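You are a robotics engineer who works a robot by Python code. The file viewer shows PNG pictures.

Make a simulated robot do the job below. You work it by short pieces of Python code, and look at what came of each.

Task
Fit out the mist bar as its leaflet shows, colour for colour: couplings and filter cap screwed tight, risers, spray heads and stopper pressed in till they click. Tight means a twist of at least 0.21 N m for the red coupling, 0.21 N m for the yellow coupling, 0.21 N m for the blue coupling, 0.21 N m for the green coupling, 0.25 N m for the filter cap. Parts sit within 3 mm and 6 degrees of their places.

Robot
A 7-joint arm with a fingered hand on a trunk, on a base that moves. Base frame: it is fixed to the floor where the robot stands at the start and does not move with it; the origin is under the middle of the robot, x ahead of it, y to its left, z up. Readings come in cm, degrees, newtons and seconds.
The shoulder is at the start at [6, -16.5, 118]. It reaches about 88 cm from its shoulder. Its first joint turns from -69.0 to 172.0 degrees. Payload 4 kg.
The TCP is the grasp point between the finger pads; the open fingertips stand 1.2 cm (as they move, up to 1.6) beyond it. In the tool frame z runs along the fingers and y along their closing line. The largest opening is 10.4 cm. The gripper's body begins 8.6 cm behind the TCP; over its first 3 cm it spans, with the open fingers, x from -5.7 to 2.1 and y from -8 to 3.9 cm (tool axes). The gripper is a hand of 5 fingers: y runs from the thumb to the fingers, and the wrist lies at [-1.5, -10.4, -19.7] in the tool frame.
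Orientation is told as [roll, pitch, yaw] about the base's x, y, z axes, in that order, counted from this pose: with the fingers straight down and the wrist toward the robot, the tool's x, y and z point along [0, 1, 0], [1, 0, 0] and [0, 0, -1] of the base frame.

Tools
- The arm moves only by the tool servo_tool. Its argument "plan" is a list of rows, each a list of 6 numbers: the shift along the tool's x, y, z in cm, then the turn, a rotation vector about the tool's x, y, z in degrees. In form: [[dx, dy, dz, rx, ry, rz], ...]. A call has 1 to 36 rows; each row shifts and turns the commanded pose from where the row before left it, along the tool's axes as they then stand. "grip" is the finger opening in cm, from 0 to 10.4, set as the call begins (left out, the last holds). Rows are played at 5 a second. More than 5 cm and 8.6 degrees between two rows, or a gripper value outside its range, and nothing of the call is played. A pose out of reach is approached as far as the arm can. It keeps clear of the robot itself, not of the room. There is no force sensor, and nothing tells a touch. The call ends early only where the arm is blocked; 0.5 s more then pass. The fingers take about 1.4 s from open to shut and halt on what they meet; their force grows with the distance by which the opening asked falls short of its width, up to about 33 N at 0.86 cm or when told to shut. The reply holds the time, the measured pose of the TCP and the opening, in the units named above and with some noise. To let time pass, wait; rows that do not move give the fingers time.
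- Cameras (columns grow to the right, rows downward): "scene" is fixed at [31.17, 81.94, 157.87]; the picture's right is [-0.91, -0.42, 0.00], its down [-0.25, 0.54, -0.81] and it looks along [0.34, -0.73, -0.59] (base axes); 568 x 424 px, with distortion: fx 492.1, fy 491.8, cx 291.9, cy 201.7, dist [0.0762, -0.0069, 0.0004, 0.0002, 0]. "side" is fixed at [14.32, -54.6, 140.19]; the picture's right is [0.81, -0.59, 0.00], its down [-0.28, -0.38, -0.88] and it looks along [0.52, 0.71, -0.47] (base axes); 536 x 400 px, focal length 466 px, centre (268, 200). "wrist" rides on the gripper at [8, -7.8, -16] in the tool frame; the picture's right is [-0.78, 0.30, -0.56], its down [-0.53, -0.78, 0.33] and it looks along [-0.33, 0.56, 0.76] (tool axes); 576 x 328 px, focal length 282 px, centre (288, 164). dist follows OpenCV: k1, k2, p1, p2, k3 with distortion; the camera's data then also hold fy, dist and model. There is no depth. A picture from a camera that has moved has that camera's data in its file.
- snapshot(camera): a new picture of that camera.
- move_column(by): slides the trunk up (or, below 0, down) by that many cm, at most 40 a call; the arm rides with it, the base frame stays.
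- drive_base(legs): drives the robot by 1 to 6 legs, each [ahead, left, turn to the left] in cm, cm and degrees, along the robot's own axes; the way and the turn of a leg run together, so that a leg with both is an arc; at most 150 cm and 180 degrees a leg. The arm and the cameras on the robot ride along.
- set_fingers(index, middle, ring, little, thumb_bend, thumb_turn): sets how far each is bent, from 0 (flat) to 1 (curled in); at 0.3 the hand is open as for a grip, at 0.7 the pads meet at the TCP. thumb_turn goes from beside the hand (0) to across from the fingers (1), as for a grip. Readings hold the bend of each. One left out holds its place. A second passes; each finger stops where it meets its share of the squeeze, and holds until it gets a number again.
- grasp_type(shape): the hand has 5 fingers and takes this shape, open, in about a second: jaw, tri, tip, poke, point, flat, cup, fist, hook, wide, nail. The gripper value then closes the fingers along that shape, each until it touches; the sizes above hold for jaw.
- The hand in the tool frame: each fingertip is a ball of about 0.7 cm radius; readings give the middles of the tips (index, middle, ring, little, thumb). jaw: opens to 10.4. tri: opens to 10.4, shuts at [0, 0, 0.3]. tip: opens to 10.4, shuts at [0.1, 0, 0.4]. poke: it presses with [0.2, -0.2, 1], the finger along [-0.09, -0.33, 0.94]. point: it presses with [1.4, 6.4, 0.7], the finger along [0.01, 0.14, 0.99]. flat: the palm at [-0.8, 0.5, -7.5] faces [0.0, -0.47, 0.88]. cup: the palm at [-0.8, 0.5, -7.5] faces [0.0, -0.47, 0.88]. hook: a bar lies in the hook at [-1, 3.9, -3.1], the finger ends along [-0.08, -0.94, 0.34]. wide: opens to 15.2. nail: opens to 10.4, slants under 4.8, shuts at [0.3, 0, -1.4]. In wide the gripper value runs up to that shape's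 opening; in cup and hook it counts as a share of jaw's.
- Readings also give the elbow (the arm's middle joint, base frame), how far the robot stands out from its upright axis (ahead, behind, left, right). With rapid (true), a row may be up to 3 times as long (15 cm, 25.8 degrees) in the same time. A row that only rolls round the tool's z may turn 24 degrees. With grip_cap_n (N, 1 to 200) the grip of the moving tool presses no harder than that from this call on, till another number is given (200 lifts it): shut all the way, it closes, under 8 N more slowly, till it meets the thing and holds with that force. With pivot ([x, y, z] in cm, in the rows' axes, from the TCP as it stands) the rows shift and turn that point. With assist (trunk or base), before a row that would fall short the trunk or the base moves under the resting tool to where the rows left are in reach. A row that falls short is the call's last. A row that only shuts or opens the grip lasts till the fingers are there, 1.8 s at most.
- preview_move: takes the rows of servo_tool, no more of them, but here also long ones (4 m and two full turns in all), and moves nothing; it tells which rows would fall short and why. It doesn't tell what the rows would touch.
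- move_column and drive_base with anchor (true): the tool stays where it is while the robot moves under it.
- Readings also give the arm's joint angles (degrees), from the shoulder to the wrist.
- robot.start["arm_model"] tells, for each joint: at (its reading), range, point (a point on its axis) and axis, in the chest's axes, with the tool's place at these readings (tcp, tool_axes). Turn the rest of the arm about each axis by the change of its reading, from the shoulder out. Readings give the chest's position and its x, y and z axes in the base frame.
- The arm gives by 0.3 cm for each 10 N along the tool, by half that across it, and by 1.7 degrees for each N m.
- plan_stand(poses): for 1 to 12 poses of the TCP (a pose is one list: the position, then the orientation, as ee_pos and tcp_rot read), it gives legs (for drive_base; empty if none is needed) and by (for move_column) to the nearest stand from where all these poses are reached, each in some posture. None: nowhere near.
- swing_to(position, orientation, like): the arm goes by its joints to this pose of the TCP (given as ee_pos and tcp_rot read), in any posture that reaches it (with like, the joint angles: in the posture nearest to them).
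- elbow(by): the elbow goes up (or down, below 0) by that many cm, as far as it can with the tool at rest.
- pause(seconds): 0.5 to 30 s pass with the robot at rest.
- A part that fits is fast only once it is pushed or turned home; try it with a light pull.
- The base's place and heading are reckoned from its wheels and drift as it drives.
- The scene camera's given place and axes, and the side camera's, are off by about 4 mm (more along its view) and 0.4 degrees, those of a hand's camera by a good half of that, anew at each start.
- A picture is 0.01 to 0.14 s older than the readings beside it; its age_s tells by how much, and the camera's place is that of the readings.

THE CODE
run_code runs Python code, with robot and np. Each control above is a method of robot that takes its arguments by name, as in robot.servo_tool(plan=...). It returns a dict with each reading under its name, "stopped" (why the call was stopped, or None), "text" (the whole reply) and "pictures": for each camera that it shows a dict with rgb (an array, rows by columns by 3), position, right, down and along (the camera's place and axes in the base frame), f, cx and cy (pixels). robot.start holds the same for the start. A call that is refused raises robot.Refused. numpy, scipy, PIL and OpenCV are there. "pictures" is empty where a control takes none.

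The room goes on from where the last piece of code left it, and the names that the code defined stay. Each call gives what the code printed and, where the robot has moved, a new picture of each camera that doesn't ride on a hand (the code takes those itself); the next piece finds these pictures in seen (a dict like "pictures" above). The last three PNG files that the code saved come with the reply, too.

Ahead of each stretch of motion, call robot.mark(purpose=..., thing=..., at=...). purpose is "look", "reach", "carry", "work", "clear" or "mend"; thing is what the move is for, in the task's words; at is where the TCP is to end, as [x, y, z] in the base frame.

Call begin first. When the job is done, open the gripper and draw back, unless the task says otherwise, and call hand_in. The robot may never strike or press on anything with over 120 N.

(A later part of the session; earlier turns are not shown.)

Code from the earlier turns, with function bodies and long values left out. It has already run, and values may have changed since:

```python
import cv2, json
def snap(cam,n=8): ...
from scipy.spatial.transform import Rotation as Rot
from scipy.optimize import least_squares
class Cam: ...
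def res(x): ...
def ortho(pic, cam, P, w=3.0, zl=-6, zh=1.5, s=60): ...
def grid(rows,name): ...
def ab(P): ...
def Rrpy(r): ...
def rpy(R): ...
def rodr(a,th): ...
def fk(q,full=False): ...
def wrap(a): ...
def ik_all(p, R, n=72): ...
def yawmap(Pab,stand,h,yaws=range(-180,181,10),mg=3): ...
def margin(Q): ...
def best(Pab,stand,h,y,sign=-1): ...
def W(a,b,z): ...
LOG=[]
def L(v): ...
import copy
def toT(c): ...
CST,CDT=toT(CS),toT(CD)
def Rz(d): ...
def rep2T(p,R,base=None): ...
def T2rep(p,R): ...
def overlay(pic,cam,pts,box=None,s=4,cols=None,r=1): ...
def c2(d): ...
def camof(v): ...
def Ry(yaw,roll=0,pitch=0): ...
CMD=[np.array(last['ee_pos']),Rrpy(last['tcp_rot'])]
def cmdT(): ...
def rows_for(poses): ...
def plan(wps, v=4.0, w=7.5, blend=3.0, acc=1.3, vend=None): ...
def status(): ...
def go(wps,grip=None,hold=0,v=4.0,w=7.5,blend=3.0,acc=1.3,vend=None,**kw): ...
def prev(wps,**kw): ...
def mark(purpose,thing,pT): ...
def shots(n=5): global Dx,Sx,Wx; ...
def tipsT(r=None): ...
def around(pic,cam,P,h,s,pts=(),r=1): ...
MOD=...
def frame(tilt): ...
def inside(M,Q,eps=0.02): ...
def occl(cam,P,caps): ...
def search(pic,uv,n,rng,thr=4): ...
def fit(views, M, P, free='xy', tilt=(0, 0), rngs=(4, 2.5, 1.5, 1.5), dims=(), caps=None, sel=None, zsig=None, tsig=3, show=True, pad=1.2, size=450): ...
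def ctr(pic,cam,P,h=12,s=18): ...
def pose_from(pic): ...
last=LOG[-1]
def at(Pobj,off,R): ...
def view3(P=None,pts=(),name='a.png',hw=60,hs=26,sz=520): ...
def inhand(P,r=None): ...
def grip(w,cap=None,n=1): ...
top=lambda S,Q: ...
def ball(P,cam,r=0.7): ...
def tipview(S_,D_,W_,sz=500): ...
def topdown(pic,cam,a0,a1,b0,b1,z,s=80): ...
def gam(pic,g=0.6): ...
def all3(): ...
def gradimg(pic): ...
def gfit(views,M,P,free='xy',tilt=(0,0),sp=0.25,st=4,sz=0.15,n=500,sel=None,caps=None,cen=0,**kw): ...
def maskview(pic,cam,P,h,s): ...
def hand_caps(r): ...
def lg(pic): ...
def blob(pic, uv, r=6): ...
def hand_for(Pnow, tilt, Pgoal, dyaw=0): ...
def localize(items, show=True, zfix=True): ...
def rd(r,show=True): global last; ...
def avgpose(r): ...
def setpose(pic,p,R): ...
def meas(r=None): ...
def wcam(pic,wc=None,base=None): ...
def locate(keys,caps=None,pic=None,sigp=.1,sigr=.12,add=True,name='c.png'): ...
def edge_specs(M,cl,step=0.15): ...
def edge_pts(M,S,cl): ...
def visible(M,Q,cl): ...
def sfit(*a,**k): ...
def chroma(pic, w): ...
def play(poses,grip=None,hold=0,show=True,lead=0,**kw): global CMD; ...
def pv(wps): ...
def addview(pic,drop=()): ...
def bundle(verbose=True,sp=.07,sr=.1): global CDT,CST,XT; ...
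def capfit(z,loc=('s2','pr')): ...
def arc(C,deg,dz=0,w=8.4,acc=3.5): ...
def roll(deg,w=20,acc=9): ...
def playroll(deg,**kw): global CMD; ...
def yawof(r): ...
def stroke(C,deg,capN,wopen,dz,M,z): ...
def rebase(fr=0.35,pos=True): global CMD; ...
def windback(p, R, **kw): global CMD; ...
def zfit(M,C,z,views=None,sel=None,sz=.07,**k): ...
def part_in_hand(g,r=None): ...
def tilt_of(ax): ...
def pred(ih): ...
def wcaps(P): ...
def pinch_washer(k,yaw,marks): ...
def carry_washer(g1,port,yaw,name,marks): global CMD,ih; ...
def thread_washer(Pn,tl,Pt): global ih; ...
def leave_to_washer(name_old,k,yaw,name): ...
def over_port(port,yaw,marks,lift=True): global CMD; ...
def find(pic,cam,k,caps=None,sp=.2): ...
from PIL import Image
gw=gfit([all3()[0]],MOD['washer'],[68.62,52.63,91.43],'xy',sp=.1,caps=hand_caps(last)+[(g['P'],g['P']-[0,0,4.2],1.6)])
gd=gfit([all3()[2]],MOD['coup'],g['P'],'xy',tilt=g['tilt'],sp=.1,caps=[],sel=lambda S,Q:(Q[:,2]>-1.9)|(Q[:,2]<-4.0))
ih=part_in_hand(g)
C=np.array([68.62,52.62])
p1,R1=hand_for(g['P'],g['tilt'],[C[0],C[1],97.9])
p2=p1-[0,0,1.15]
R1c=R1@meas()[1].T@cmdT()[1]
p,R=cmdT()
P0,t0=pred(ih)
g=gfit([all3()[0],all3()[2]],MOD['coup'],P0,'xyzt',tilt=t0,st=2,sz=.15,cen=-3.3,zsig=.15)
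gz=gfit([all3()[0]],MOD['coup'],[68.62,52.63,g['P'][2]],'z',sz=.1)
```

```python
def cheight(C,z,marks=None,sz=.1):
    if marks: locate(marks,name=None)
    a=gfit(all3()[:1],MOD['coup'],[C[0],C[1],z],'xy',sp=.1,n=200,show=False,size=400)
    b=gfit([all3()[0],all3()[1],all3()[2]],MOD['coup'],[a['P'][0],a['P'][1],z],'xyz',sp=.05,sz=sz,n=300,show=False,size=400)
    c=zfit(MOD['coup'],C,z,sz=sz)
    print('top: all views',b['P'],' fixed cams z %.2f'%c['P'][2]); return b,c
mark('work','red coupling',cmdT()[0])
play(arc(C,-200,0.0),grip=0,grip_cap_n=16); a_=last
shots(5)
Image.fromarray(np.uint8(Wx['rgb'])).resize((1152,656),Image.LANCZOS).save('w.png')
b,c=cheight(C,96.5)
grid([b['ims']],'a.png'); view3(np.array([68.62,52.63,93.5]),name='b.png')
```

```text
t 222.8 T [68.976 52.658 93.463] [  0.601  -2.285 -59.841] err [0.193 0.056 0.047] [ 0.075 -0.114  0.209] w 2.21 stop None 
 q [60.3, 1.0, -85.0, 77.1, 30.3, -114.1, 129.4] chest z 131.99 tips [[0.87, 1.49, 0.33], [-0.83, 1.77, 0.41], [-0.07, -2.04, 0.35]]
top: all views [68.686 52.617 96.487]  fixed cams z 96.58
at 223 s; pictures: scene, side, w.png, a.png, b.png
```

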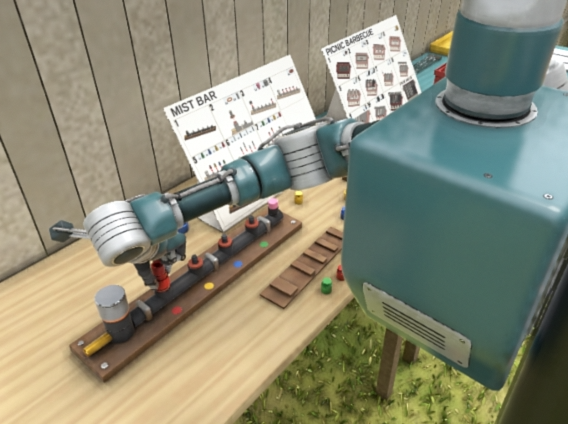

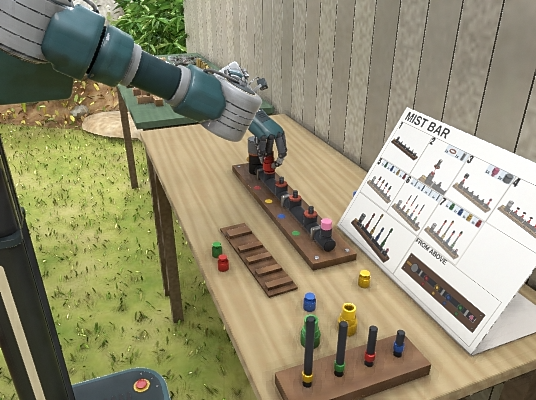

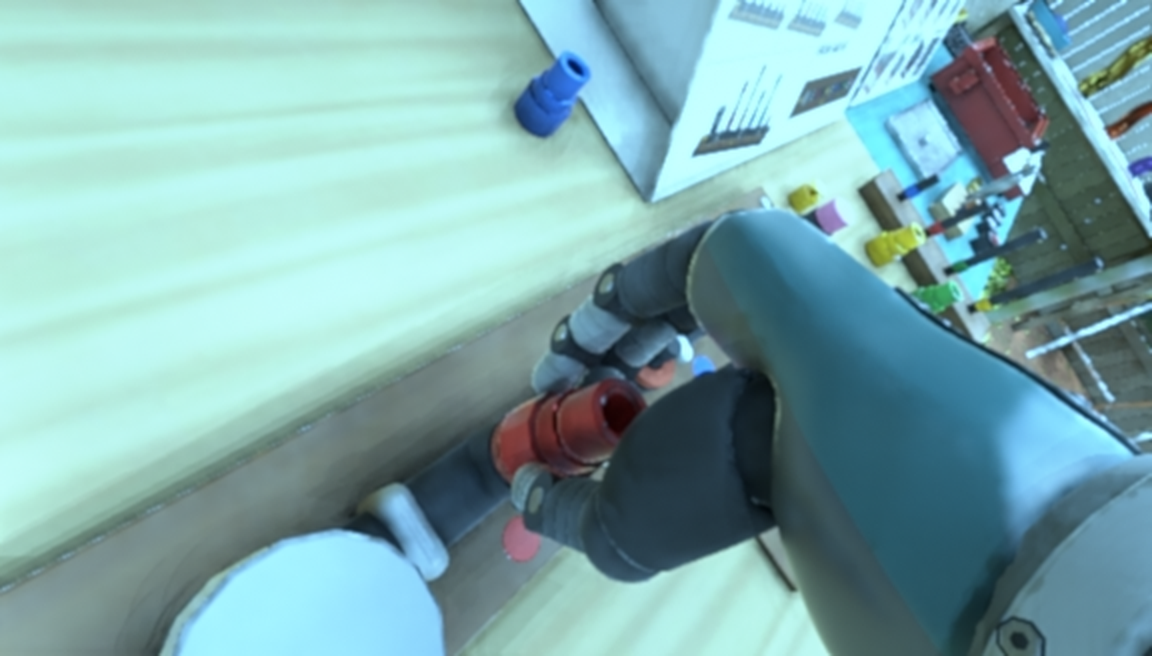

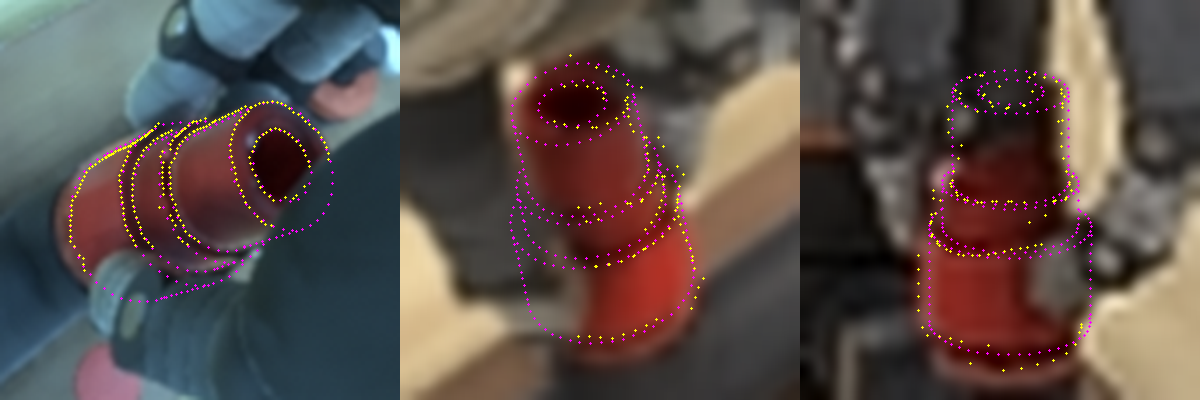

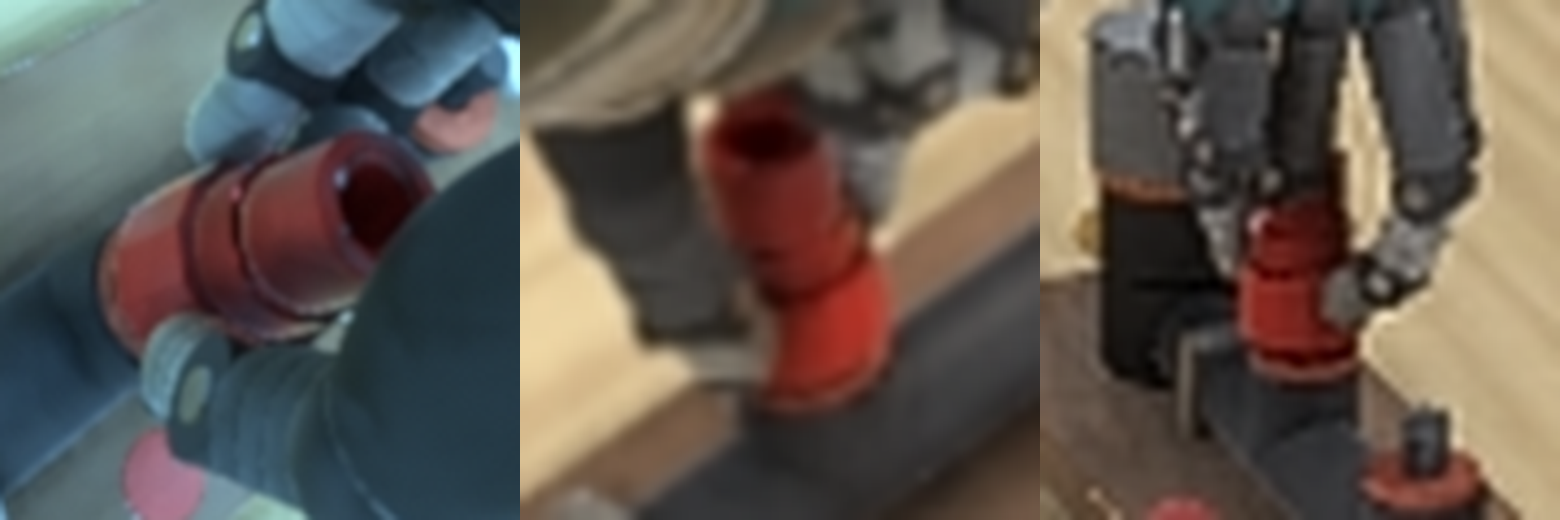

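```python
def cstroke(C,ztop,y0,deg,capN=18,dz=-0.15,off=(0,0,0),wopen=3.6):
    # from a held or open state: open, wind back, grip, turn clockwise; ends still gripping
    R=Ry(y0); p=at([C[0],C[1],ztop],[-0.13,-0.03,-3.0],R)+np.asarray(off)
    windback(p,R); grip(0,capN); a0=last
    play(arc(C,-deg,dz)); return a0,last
def release(wopen=3.6):
    a=last; grip(wopen); b=last
    print('==> spring back %.2f deg -> %.2f N m'%(yawof(a)-yawof(b),(yawof(a)-yawof(b))/1.7),'axial %.2f'%(meas(a)[0][2]-meas(b)[0][2]))
release()
pv([(at([*C,96.5],[-0.13,-0.03,-3.0],Ry(y)),Ry(y)) for y in (40,155,50,-55)])
```

```text
t 224.3 T [68.91  52.393 93.4  ] [  0.49   -2.511 -59.97 ] err [ 0.128 -0.21  -0.016] [-0.176 -0.131  0.076] w 3.65 stop None 
 q [60.2, 1.1, -85.1, 77.2, 30.2, -114.2, 129.6] chest z 131.92 tips [[0.88, 2.48, 0.33], [-0.8, 2.5, 0.34], [0.03, -2.59, 0.24]]
==> spring back 0.13 deg -> 0.08 N m axial 0.06
16 every row is in reach
at 224 s; pictures: scene, side
```

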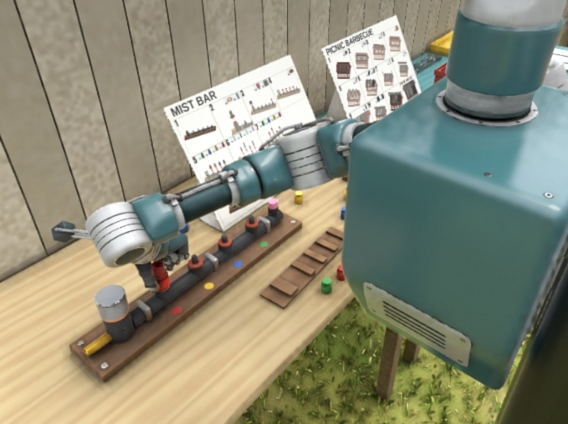

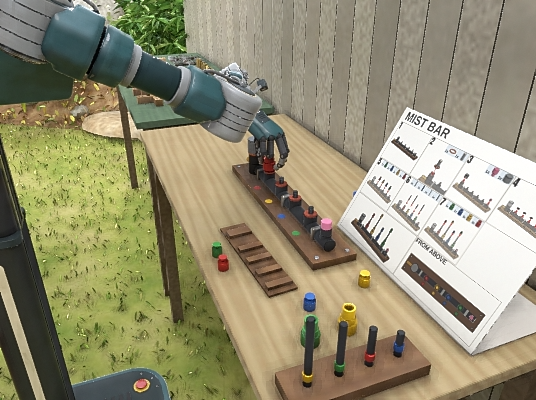

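```python
a0,a1=cstroke(C,96.5,155,210)
shots(5)
b,c=cheight(C,96.35)
grid([b['ims']],'a.png'); view3(np.array([68.62,52.63,93.5]),name='b.png')
```

```text
t 227.5 T [68.654 52.318 93.454] [ -0.316  -0.359 154.834] err [ 0.116 -0.197 -0.046] [ 0.438  0.192 -0.167] w 3.65 stop None 
 q [72.8, 3.5, -92.9, 45.0, 114.6, -90.5, -116.4] chest z 132.06 tips [[0.88, 2.48, 0.33], [-0.8, 2.5, 0.34], [0.03, -2.59, 0.24]]
t 228.6 T [68.66  52.298 93.388] [ -0.195  -0.091 154.717] err [ 0.122 -0.217 -0.112] [ 0.215 -0.001 -0.283] w 2.42 stop None 
 q [72.8, 3.4, -93.0, 45.0, 114.5, -90.4, -116.2] chest z 132.06 tips [[0.84, 1.85, 0.37], [-0.96, 2.11, 0.35], [0.03, -1.9, 0.36]]
t 234.4 T [69.031 52.905 93.369] [  0.283   0.504 -54.464] err [0.287 0.235 0.019] [0.575 0.06  0.535] w 2.2 stop None 
 q [58.2, 2.9, -81.8, 80.0, 27.4, -111.8, 123.1] chest z 131.83 tips [[0.93, 1.61, 0.49], [-0.79, 2.04, 0.33], [-0.03, -1.97, 0.31]]
top: all views [68.786 52.541 96.326]  fixed cams z 96.34
at 234 s; pictures: scene, side, a.png, b.png
```

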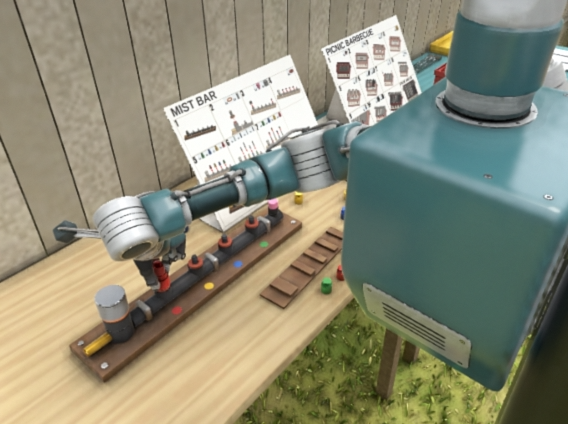

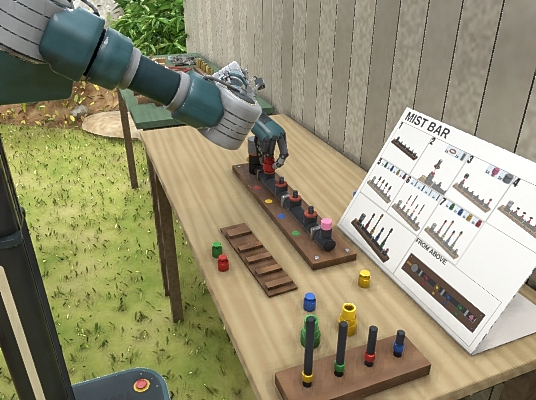

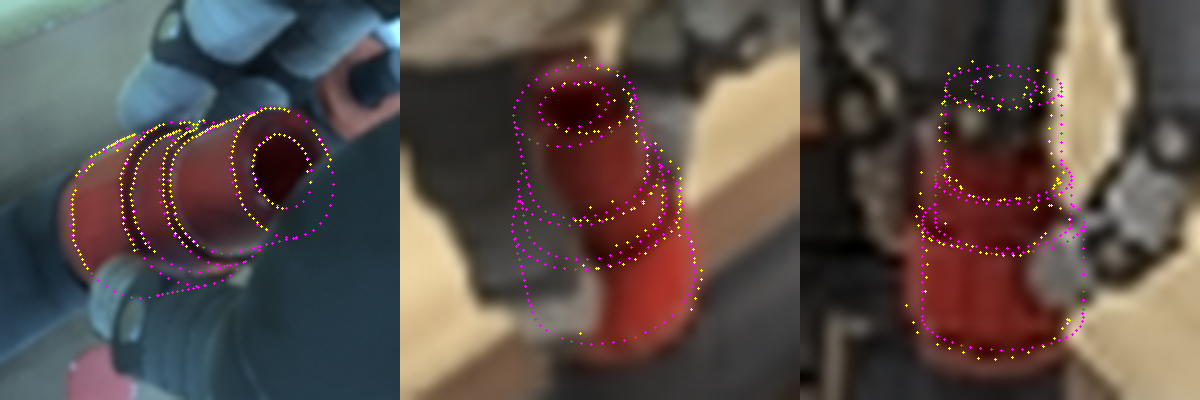

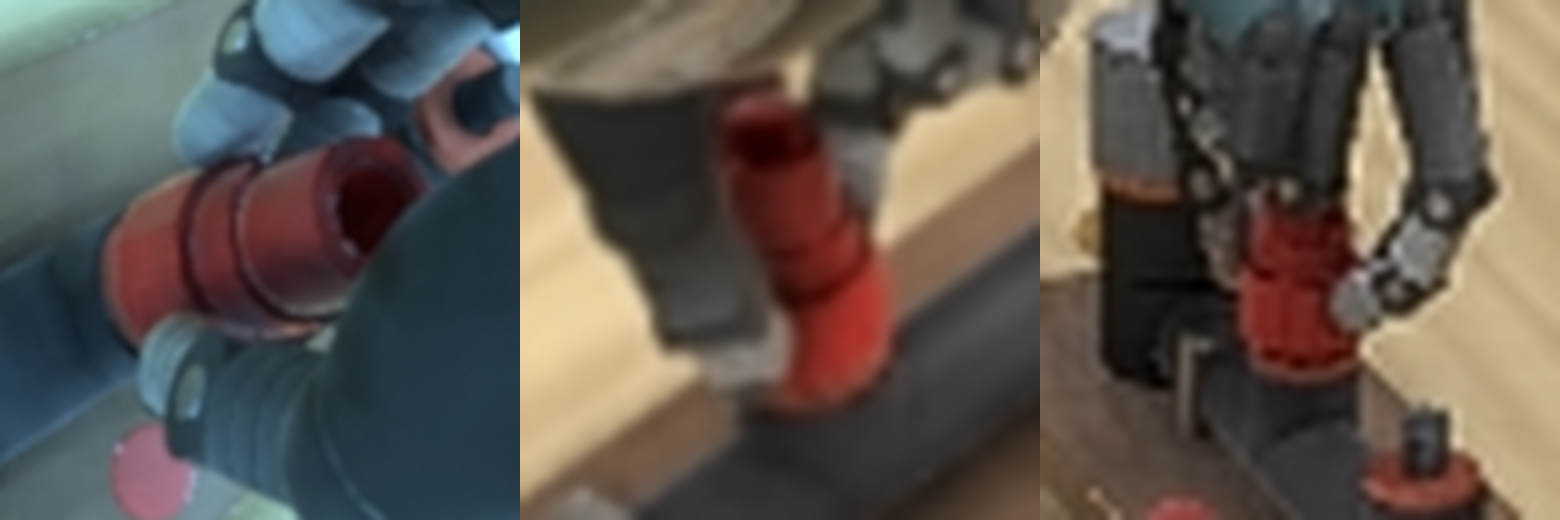

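```python
def flowpose(A,B,show=True):
    # small motion of the hand between two wrist pictures, from the flow of the background
    cam=wcam(A); p0,R0=meas(A['rd'])
    ga=cv2.cvtColor(A['rgb'],cv2.COLOR_RGB2GRAY); gb=cv2.cvtColor(B['rgb'],cv2.COLOR_RGB2GRAY)
    m=np.full(ga.shape,255,np.uint8)
    cv2.fillPoly(m,[np.array([(235,200),(255,160),(300,110),(370,90),(410,100),(470,135),(576,215),(576,328),(270,328),(235,260)])],0)
    P=cv2.goodFeaturesToTrack(ga,400,0.01,5,mask=m); Q,st,er=cv2.calcOpticalFlowPyrLK(ga,gb,P,None,winSize=(13,13),maxLevel=2)
    ok=st[:,0]==1; P=P[ok,0].astype(float);Q=Q[ok,0].astype(float)
    d=(np.c_[(P-[288,164])/282,np.ones(len(P))])@cam.R.T
    X=[]
    for v in d:
        t=(85.6-cam.pos[2])/v[2] if v[2]<-.05 else 1e3; x=cam.pos+t*v
        if not(43<x[0]<100 and -25<x[1]<100):
            t=min(-cam.pos[2]/v[2],250) if v[2]<-.05 else 250
            if v[0]>0: t=min(t,(100-cam.pos[0])/v[0])
        if 76.4<x[0] and v[0]>0:
            n=np.array([26.3,0,-14.7]); tl=(np.array([76.4,0,85.5])-cam.pos)@n/(v@n); xl=cam.pos+tl*v
            if 0<tl<t and -12<xl[1]<30.3 and 85<xl[2]<112: t=tl
        X.append(cam.pos+t*v)
    X=np.array(X); U0=cam.proj(X)
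    def res(x):
        c=copy.copy(cam); D=Rot.from_rotvec(np.radians(x[3:])).as_matrix(); c.pos=p0+x[:3]+D@(cam.pos-p0); c.R=D@cam.R
        return ((c.proj(X)-U0)-(Q-P)).ravel()
    s=least_squares(res,np.zeros(6),loss='cauchy',f_scale=.15)
    if show: print('flow: shift',s.x[:3],'turn',s.x[3:],'n',len(P),'mad %.2f'%np.median(np.abs(s.fun)))
    return s.x
def release(wopen=3.6):
    a=last; A=snap('wrist',6); A['rd']=a; grip(wopen); b=last; B=snap('wrist',6); B['rd']=b
    x=flowpose(A,B)
    print('==> spring back readings %.2f deg, pictures %.2f deg -> %.2f N m'%(yawof(a)-yawof(b),-x[5],-x[5]/1.7))
    return -x[5]/1.7
release()
```

```text
t 235.8 T [68.946 52.451 93.09 ] [ -0.127   0.112 -54.743] err [ 0.203 -0.219 -0.26 ] [0.019 0.168 0.257] w 3.69 stop None 
 q [58.1, 3.1, -81.9, 79.9, 27.4, -112.2, 123.0] chest z 132.03 tips [[0.88, 2.56, 0.37], [-0.81, 2.51, 0.31], [-0.01, -2.59, 0.33]]
flow: shift [-0.026 -0.53  -0.125] turn [-0.439  0.191 -0.728] n 310 mad 0.30
==> spring back readings 0.28 deg, pictures 0.73 deg -> 0.43 N m
at 236 s; pictures: scene, side
```

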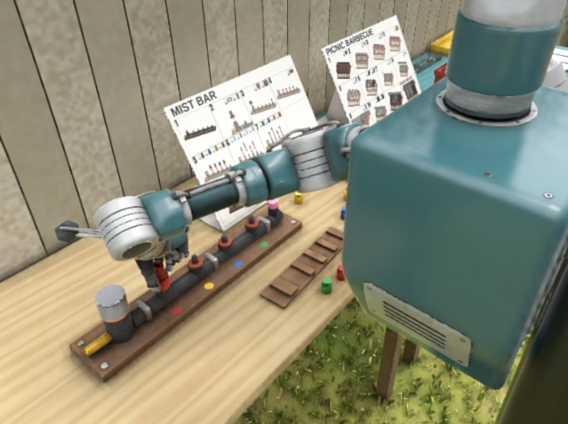

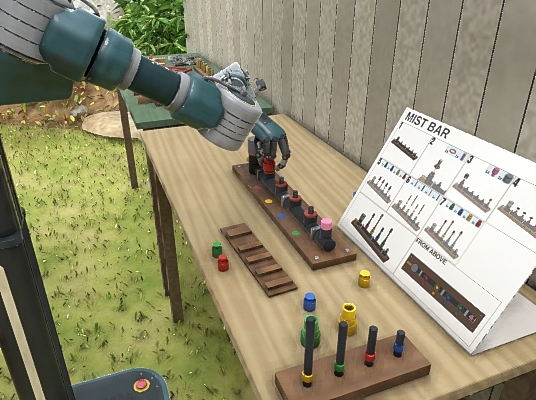

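```python
shots(6)
locate(['dr','cb','hy','cy'])
b=gfit([all3()[0]],MOD['coup'],[C[0],C[1],96.33],'xy',sp=.15)
print('in hand',inhand(b['P']))
c=zfit(MOD['coup'],C,96.33); print(c['P'])
c2=gfit(all3()[1:],MOD['coup'],[C[0],C[1],96.33],'xyzt',sp=.1,sz=.08,st=1)
grid([b['ims']+c2['ims']],'a.png')
for r in LOG[-8:]: print(r['t'],r['joint angles'],np.round(rep2T(*avgpose(r))[0]-rep2T(*r['cmd'])[0],2))
```

```text
located [68.799 52.348 93.195] [  0.008   0.183 -54.608] shift [-0.148 -0.103  0.105  0.136 -0.069  0.134] res {'dr': 0.25, 'cb': 0.54, 'hy': 0.34, 'cy': 0.06}
  minus cmd [ 0.055 -0.322 -0.155] [0.154 0.099 0.392]
fit [68.584 52.471 96.33 ] tilt [0. 0.] dims [] n [313] mad 0.38
in hand [-0.104 -0.235 -3.134]
[68.62  52.62  96.349]
fit [68.738 52.683 96.293] tilt [0.467 3.43 ] dims [] n [88, 126] mad 0.31
216.2 [74.1, 8.7, -96.0, 51.6, 122.0, -81.1, -104.2] [ 0.03 -0.15 -0.1 ]
217.2 [73.9, 8.5, -95.8, 51.0, 121.9, -81.2, -104.5] [ 0.11 -0.31  0.16]
222.8 [60.3, 1.0, -85.0, 77.1, 30.3, -114.1, 129.4] [0.19 0.06 0.05]
224.3 [60.2, 1.1, -85.1, 77.2, 30.2, -114.2, 129.6] [ 0.13 -0.21 -0.02]
227.5 [72.8, 3.5, -92.9, 45.0, 114.6, -90.5, -116.4] [ 0.12 -0.2  -0.05]
228.6 [72.8, 3.4, -93.0, 45.0, 114.5, -90.4, -116.2] [ 0.12 -0.22 -0.11]
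234.4 [58.2, 2.9, -81.8, 80.0, 27.4, -111.8, 123.1] [0.29 0.23 0.02]
235.8 [58.1, 3.1, -81.9, 79.9, 27.4, -112.2, 123.0] [ 0.2  -0.22 -0.26]
at 236 s; pictures: c.png, a.png
```

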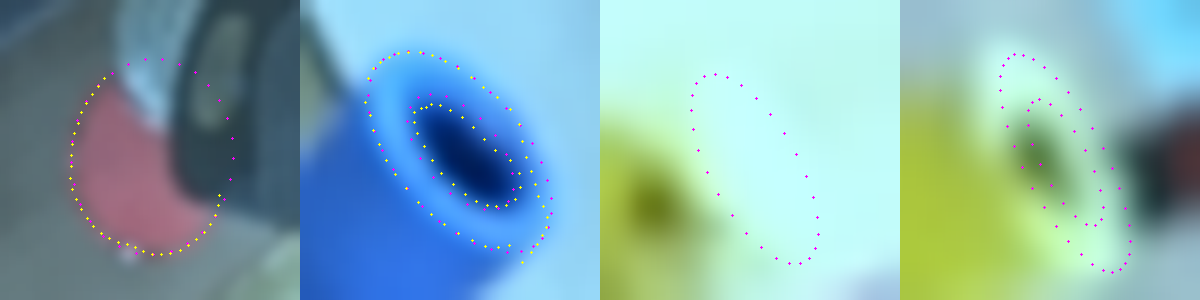

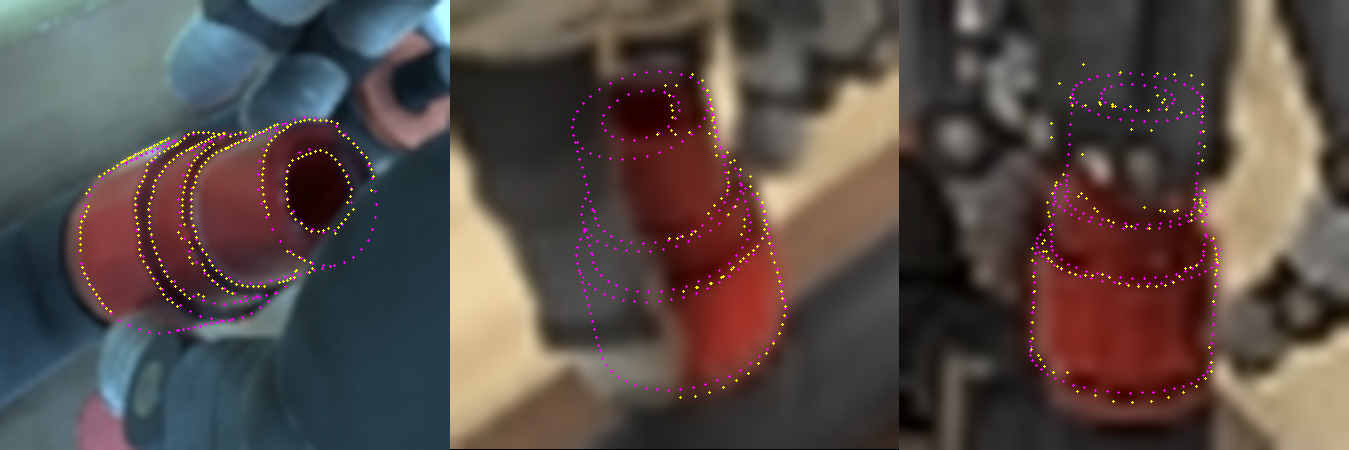

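```python
R=Ry(150); p=at([C[0],C[1],96.33],[-0.13,-0.05,-3.0],R)
windback(p,R); grip(0,18); a0=last
W0=snap('wrist',6); W0['rd']=last
play(arc(C,-180,-0.12))
shots(5)
b,c=cheight(C,96.2)
grid([b['ims']],'a.png')
P=meas()[0]
grid([[around(W0,wcam(W0),meas(a0)[0],60,4.3,(),2),around(Wx,wcam(Wx),P,60,4.3,(),2),around(Sx,CST,P,26,10,(),2),around(Dx,CDT,P,26,10,(),2)]],'b.png')
```

```text
t 239.3 T [68.707 52.258 93.142] [ -0.133  -0.248 150.25 ] err [ 0.196 -0.275 -0.188] [0.239 0.149 0.25 ] w 3.66 stop None 
 q [71.8, 5.1, -91.0, 47.1, 113.4, -88.4, -111.9] chest z 132.07 tips [[0.88, 2.56, 0.37], [-0.81, 2.51, 0.31], [-0.01, -2.59, 0.33]]
t 240.8 T [68.702 52.281 93.101] [ -0.075  -0.25  150.261] err [ 0.191 -0.251 -0.229] [0.19  0.179 0.26 ] w 2.36 stop None 
 q [71.7, 4.9, -91.0, 46.9, 113.4, -88.4, -112.0] chest z 132.07 tips [[0.92, 1.97, 0.36], [-0.86, 2.07, 0.35], [-0.02, -1.86, 0.23]]
t 245.9 T [68.796 52.842 93.046] [  0.627   0.107 -29.666] err [ 0.068  0.134 -0.164] [ 0.597 -0.219  0.333] w 2.28 stop None 
 q [58.0, 10.4, -84.6, 90.6, 22.9, -100.0, 105.5] chest z 131.93 tips [[0.85, 1.62, 0.27], [-0.89, 1.85, 0.4], [-0.25, -1.98, 0.34]]
top: all views [68.726 52.542 96.27 ]  fixed cams z 96.25
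at 246 s; pictures: scene, side, a.png
```

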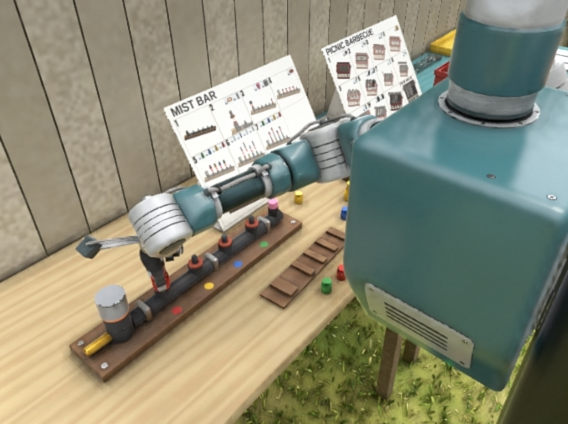

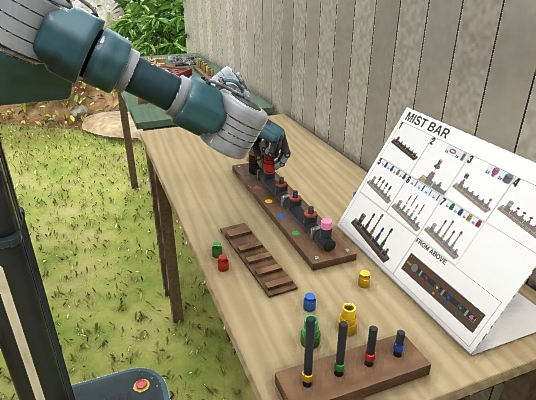

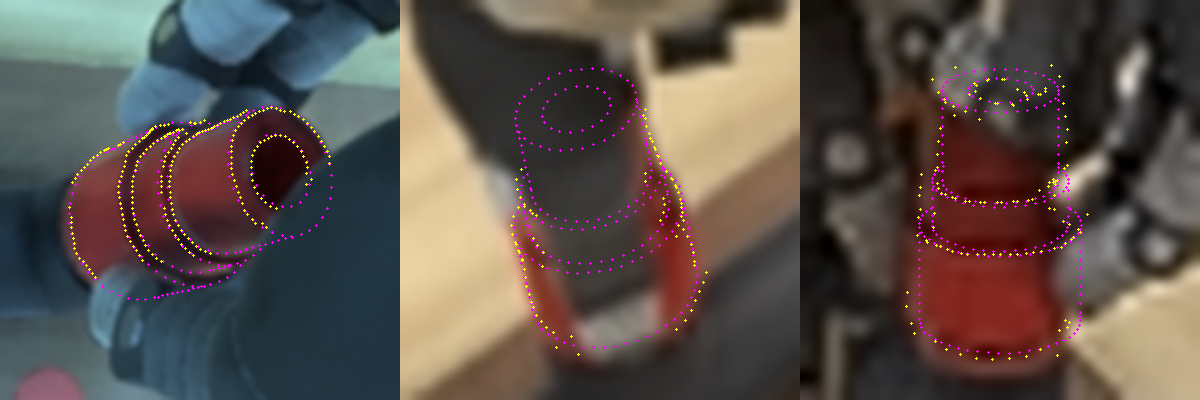

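```python
A=Wx
tq=release()
B=snap('wrist',6); B['rd']=last
f=lambda W:around(W,wcam(Wx),meas(Wx['rd'])[0]-[0,0,0.5],55,4.5,(),2)
grid([[around(W0,wcam(W0),meas(a0)[0]-[0,0,0.5],55,4.5,(),2),f(A),f(B)]],'b.png')
for r in LOG[-2:]: print(r['joint angles'],r['tcp_rot'],rpy(r['cam'][1]))
```

```text
t 247.4 T [68.91  52.527 92.876] [  0.052  -0.064 -29.97 ] err [ 0.182 -0.181 -0.334] [ 0.013 -0.082  0.03 ] w 3.69 stop None 
 q [57.9, 10.3, -84.6, 90.4, 22.8, -100.5, 105.4] chest z 132.05 tips [[0.91, 2.46, 0.37], [-0.92, 2.47, 0.35], [-0.01, -2.76, 0.33]]
flow: shift [ 0.172 -0.417 -0.109] turn [-0.473 -0.102 -0.692] n 250 mad 0.18
==> spring back readings 0.30 deg, pictures 0.69 deg -> 0.41 N m
[58.0, 10.4, -84.6, 90.6, 22.9, -100.0, 105.5] [0.6, 0.1, -44.3] [  0.654   0.114 -44.353]
[57.9, 10.3, -84.6, 90.4, 22.8, -100.5, 105.4] [0.1, -0.1, -44.7] [  0.004  -0.028 -44.56 ]
at 247 s; pictures: scene, side, b.png
```

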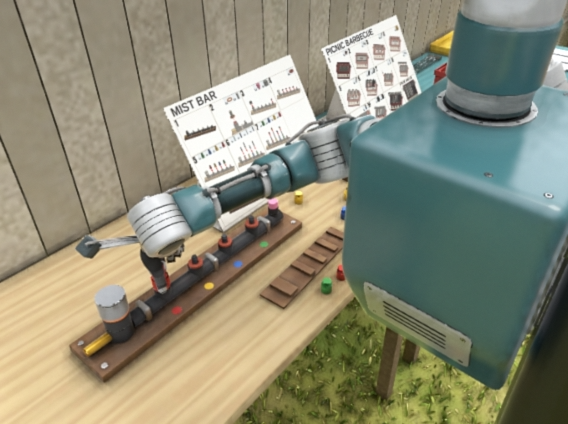

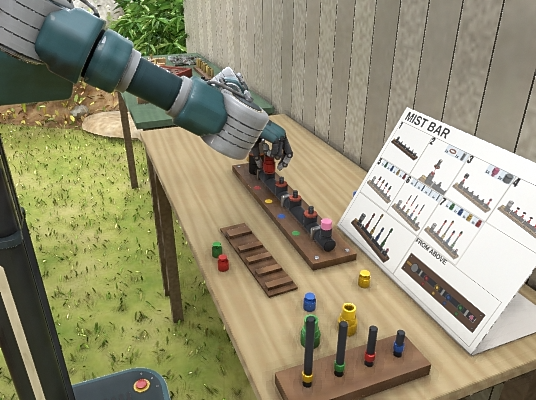

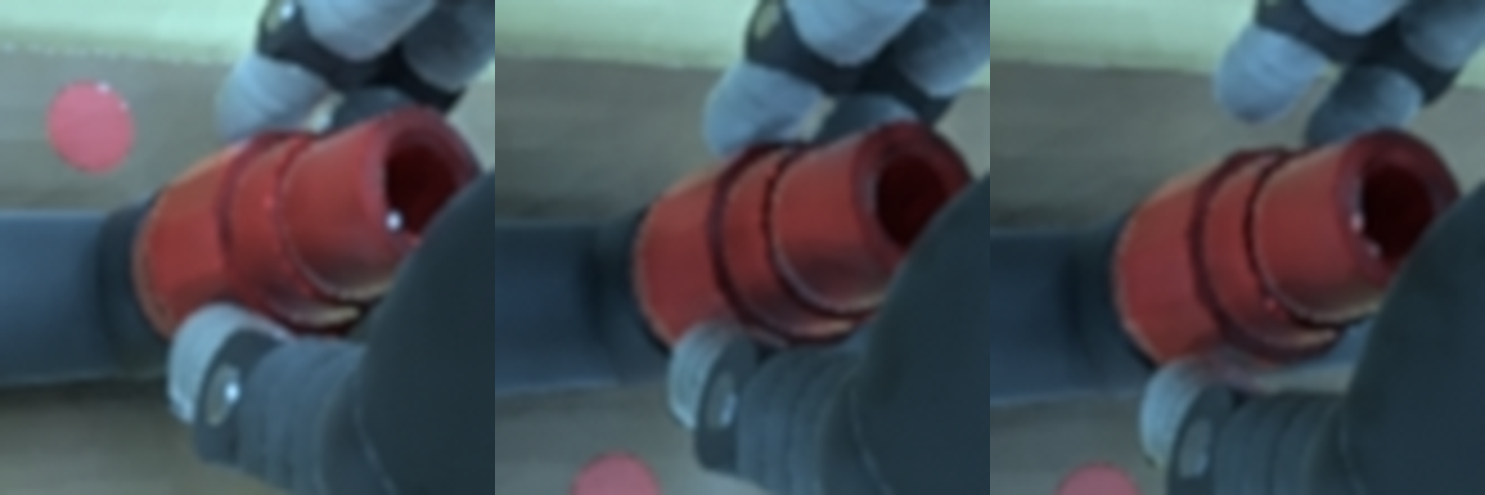

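```python
def unwrap(W,P,r,z0,z1,a0=None,span=150,s=4,nz=60):
    cam=wcam(W); az=np.degrees(np.arctan2(cam.pos[1]-P[1],cam.pos[0]-P[0])) if a0 is None else a0
    A=az+np.linspace(-span/2,span/2,span*s); Z=np.linspace(z0,z1,nz)
    X=np.stack([P[0]+r*np.cos(np.radians(A))[None]+0*Z[:,None],P[1]+r*np.sin(np.radians(A))[None]+0*Z[:,None],P[2]+Z[:,None]+0*A[None]],-1)
    uv=cam.proj(X.reshape(-1,3)).reshape(nz,-1,2).astype(np.float32)
    return cv2.remap(W['fl'].astype(np.float32),uv[...,0],uv[...,1],cv2.INTER_CUBIC),A
def stretch(im):
    lo,hi=np.percentile(im,1,axis=(0,1)),np.percentile(im,99,axis=(0,1)); return np.uint8(np.clip((im-lo)/(hi-lo),0,1)*255)
shots(16)
b=gfit([all3()[0]],MOD['coup'],[C[0],C[1],96.25],'xy',sp=.15); Pb=b['P']
u1,A=unwrap(Wx,Pb,1.53,-2.85,-4.7,nz=150); u2,_=unwrap(Wx,Pb,1.1,-0.1,-1.8,nz=150)
print(A[0],A[-1])
c=wcam(Wx).proj(Pb-[0,0,2])[0] if wcam(Wx).proj(Pb-[0,0,2]).ndim==2 else wcam(Wx).proj(Pb-[0,0,2])
x,y=int(c[0]),int(c[1]); cr=cv2.resize(Wx['fl'][y-35:y+35,x-50:x+45].astype(np.float32),None,fx=9,fy=9,interpolation=cv2.INTER_CUBIC)
Image.fromarray(stretch(cr)).save('b.png')
Image.fromarray(np.vstack([stretch(u2),stretch(u1)])).resize((1200,600)).save('a.png')
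```

```text
fit [68.671 52.571 96.25 ] tilt [0. 0.] dims [] n [321] mad 0.38
28.457407307192682 178.45740730719268
at 247 s; pictures: b.png, a.png
```

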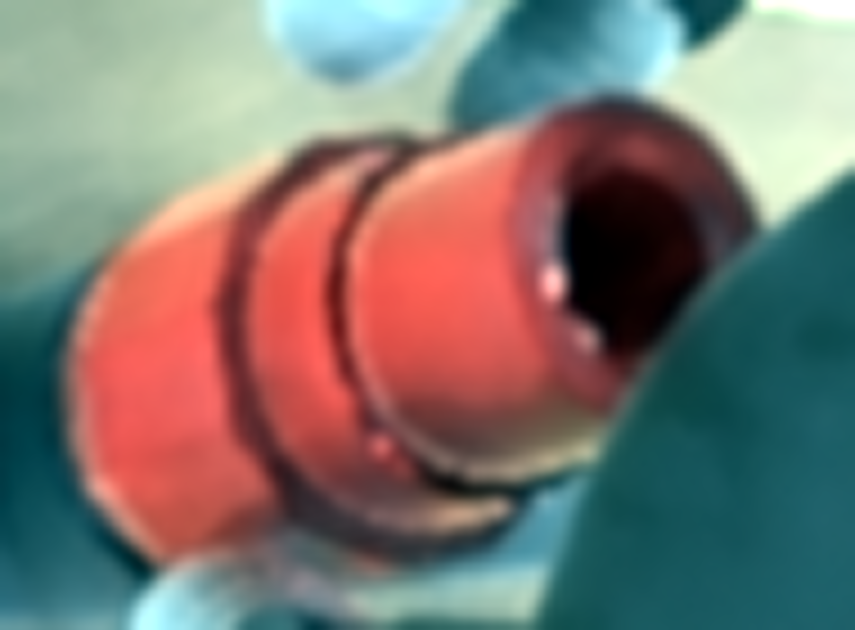

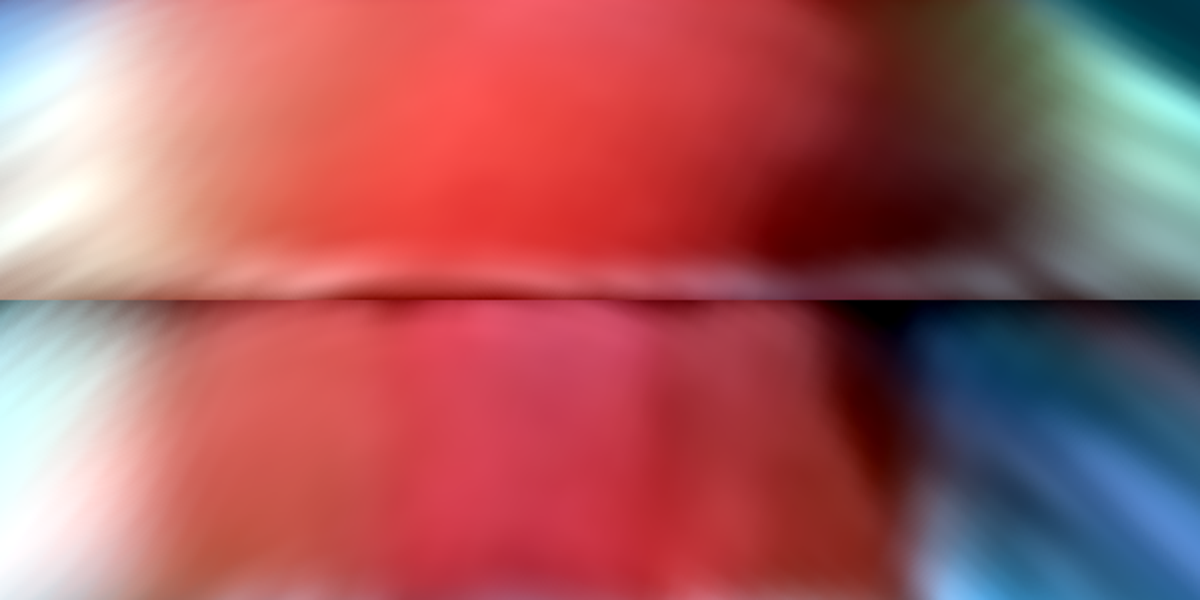

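```python
grip(0,22); W1=snap('wrist',6); W1['rd']=last
x=flowpose(Wx,W1)
play(arc(C,-18,0,w=4,acc=2))
tq=release()
shots(16)
b=gfit([all3()[0]],MOD['coup'],[C[0],C[1],96.25],'xy',sp=.15); Pb2=b['P']
u1b,A2=unwrap(Wx,Pb2,1.53,-2.85,-4.7,nz=150,a0=A.mean())
Image.fromarray(np.vstack([stretch(u1),stretch(u1b)])).resize((1200,600)).save('a.png')
```

```text
t 248.5 T [68.93  52.524 92.853] [ -0.013  -0.062 -29.96 ] err [ 0.202 -0.184 -0.357] [-0.043 -0.048  0.04 ] w 2.56 stop None 
 q [57.9, 10.3, -84.6, 90.4, 22.8, -100.5, 105.3] chest z 132.05 tips [[0.85, 1.43, 0.37], [-0.92, 1.58, 0.33], [0.0, -2.48, 0.23]]
flow: shift [ 0.058 -0.012 -0.02 ] turn [-0.014 -0.069  0.009] n 239 mad 0.18
t 251.0 T [68.972 52.493 92.911] [ -0.125  -0.1   -47.548] err [ 0.222 -0.177 -0.299] [-0.158  0.026  0.451] w 2.15 stop None 
 q [55.7, 4.5, -80.1, 82.7, 22.2, -109.9, 115.6] chest z 132.1 tips [[0.86, 1.41, 0.36], [-0.89, 1.51, 0.27], [-0.11, -2.28, 0.2]]
t 253.1 T [69.08  52.636 93.026] [ -0.062  -0.054 -47.569] err [ 0.33  -0.034 -0.184] [-0.082  0.01   0.431] w 3.66 stop None 
 q [55.8, 4.6, -80.1, 82.8, 22.2, -110.0, 115.6] chest z 131.94 tips [[0.81, 2.53, 0.44], [-0.88, 2.53, 0.38], [0.05, -2.7, 0.28]]
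flow: shift [0.056 0.024 0.062] turn [ 0.003 -0.054 -0.029] n 312 mad 0.11
==> spring back readings 0.02 deg, pictures 0.03 deg -> 0.02 N m
fit [68.745 52.648 96.25 ] tilt [0. 0.] dims [] n [286] mad 0.37
at 253 s; pictures: scene, side, a.png
```

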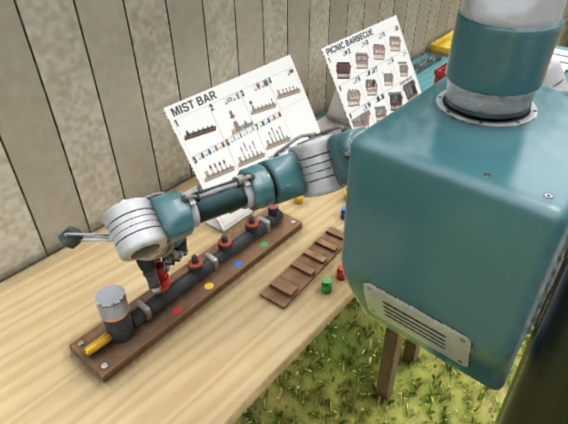

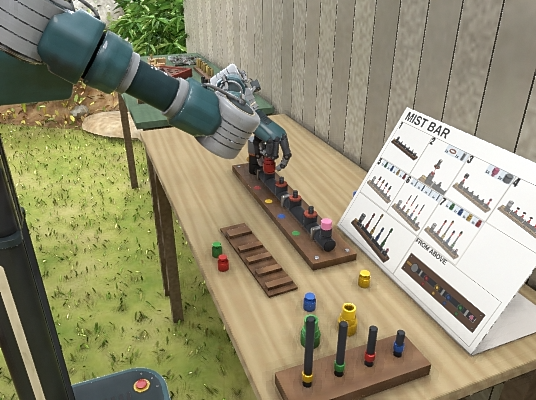

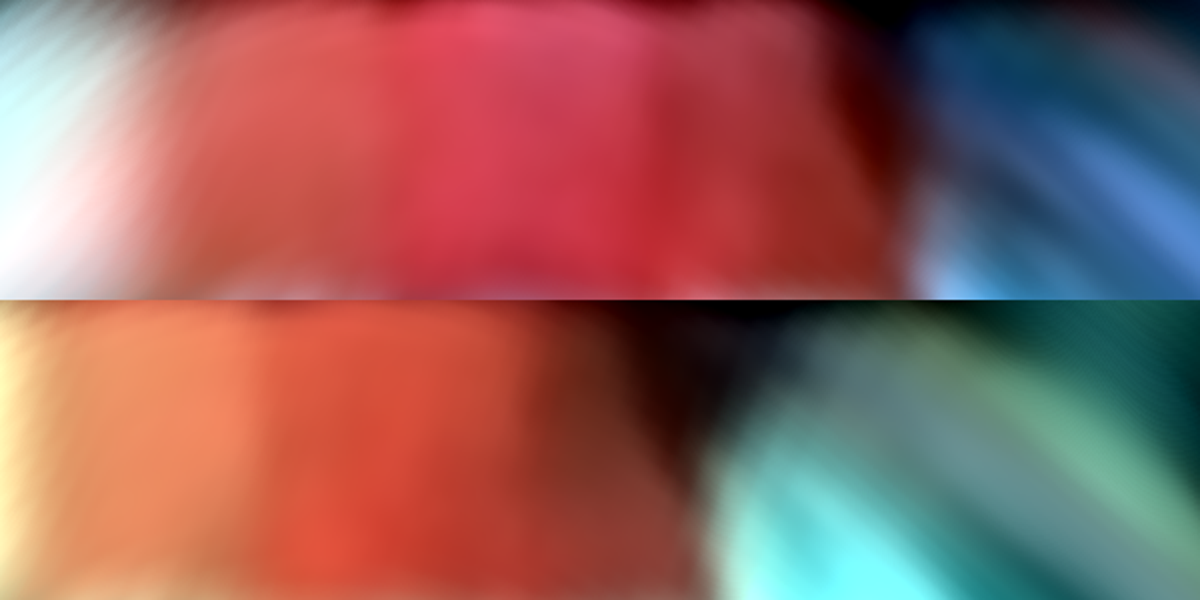

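```python
def shiftcmd(d):
    global CMD
    p,R=cmdT(); CMD=list(T2rep(p+np.asarray(d,float),R))
shiftcmd([0.18,-0.22,-0.18])
R=Ry(150); p=at([C[0],C[1],96.22],[-0.13,-0.1,-3.0],R)
windback(p,R); grip(0,20); a0=last
play(arc(C,-180,-0.1))
shots(8)
b,c=cheight(C,96.15)
grid([b['ims']],'a.png')
tq=release()
```

```text
t 255.9 T [68.524 52.497 93.187] [ -0.374  -0.325 149.996] err [ 0.055 -0.06  -0.033] [ 0.487  0.095 -0.005] w 3.65 stop None 
 q [71.4, 5.1, -90.2, 47.5, 112.9, -88.3, -111.3] chest z 132.07 tips [[0.81, 2.53, 0.44], [-0.88, 2.53, 0.38], [-0.04, -2.61, 0.36]]
t 257.4 T [68.576 52.514 93.179] [ -0.075  -0.084 149.862] err [ 0.108 -0.044 -0.041] [ 0.107  0.035 -0.138] w 2.34 stop None 
 q [71.4, 5.1, -90.3, 47.5, 112.8, -88.2, -111.1] chest z 132.06 tips [[0.88, 1.63, 0.41], [-0.89, 1.8, 0.32], [-0.03, -2.04, 0.28]]
t 262.6 T [68.857 52.779 93.091] [  0.179   0.223 -29.97 ] err [ 0.086  0.096 -0.029] [0.267 0.104 0.03 ] w 2.03 stop None 
 q [57.7, 10.0, -84.0, 90.3, 22.7, -100.7, 105.0] chest z 131.87 tips [[0.89, 1.57, 0.31], [-0.93, 1.79, 0.31], [-0.16, -2.2, 0.3]]
top: all views [68.643 52.585 96.174]  fixed cams z 96.15
t 264.1 T [68.98  52.708 93.1  ] [ -0.08    0.283 -29.926] err [ 0.208  0.025 -0.02 ] [0.072 0.285 0.075] w 3.63 stop None 
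 q [57.8, 10.0, -83.9, 90.3, 22.8, -100.9, 104.7] chest z 131.87 tips [[0.89, 2.53, 0.38], [-0.89, 2.46, 0.43], [-0.03, -2.64, 0.27]]
flow: shift [ 0.036 -0.141 -0.014] turn [-0.107  0.287 -0.52 ] n 244 mad 0.13
==> spring back readings -0.04 deg, pictures 0.52 deg -> 0.31 N m
at 264 s; pictures: scene, side, a.png
```

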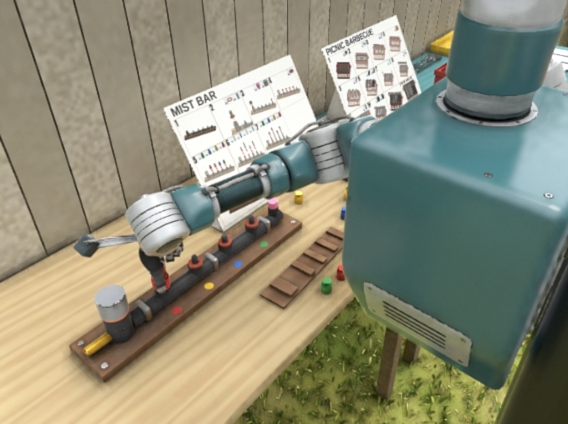

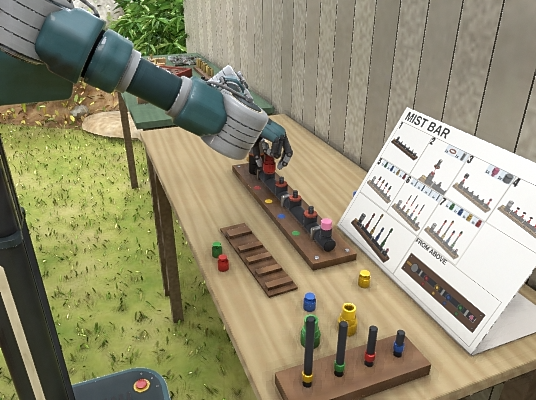

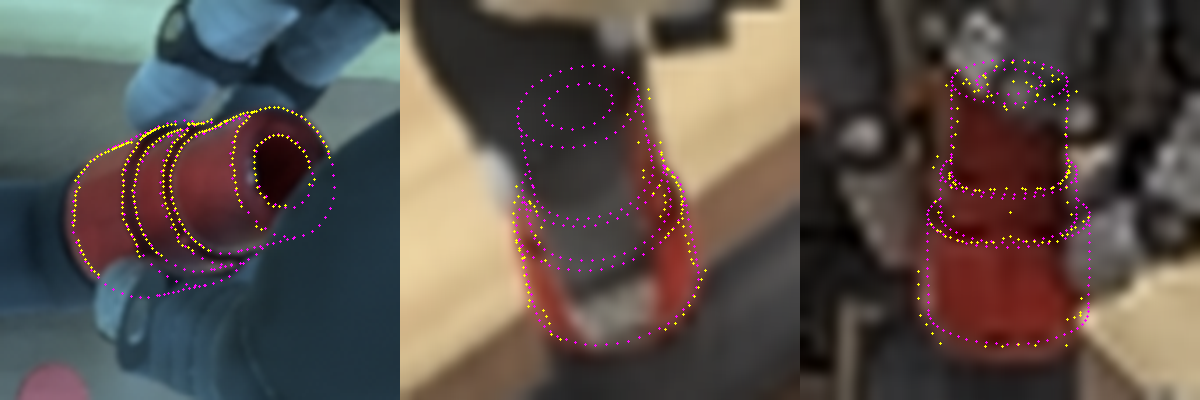

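```python
def facets(C,z,a0=None,n=14):
    W=snap('wrist',n); W['rd']=last
    b=gfit([(W,wcam(W))],MOD['coup'],[C[0],C[1],z],'xy',sp=.15,n=300,show=False)
    u,A=unwrap(W,b['P'],1.53,-2.95,-4.6,nz=120,a0=a0)
    # azimuths relative to the camera pose as commanded/measured
    pr=u[15:105].mean(0); gr=np.linalg.norm(cv2.GaussianBlur(np.gradient(pr,axis=0),(1,0),0,sigmaY=5) if False else np.gradient(cv2.GaussianBlur(pr[None],(0,0),5)[0],axis=0),axis=1)
    from scipy.signal import find_peaks
    pk,_=find_peaks(gr,prominence=0.01,distance=50); print('edges',[(round(A[i],1),round(float(gr[i]),2)) for i in pk],'in hand',inhand(b['P']))
    im=stretch(u[:,100:420]); im=np.uint8(np.clip((u-np.percentile(u[:,150:380],1,axis=(0,1)))/(np.percentile(u[:,150:380],99,axis=(0,1))-np.percentile(u[:,150:380],1,axis=(0,1))),0,1)*255).copy()
    for a in range(int(A[0]//10*10+10),int(A[-1]),10):
        x=int((a-A[0])*4); cv2.line(im,(x,0),(x,5),(255,255,255),1); cv2.putText(im,str(a),(x-10,16),0,.3,(255,255,255),1)
    return im,A
f1,A=facets(C,96.16)
Image.fromarray(f1).resize((1200,240)).save('a.png')
```

```text
edges [(np.float64(36.2), 0.3), (np.float64(61.5), 0.72), (np.float64(94.1), 0.25), (np.float64(116.1), 0.2), (np.float64(139.4), 1.07), (np.float64(174.2), 0.52)] in hand [-0.228 -0.19  -3.059]
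at 264 s; pictures: a.png
```

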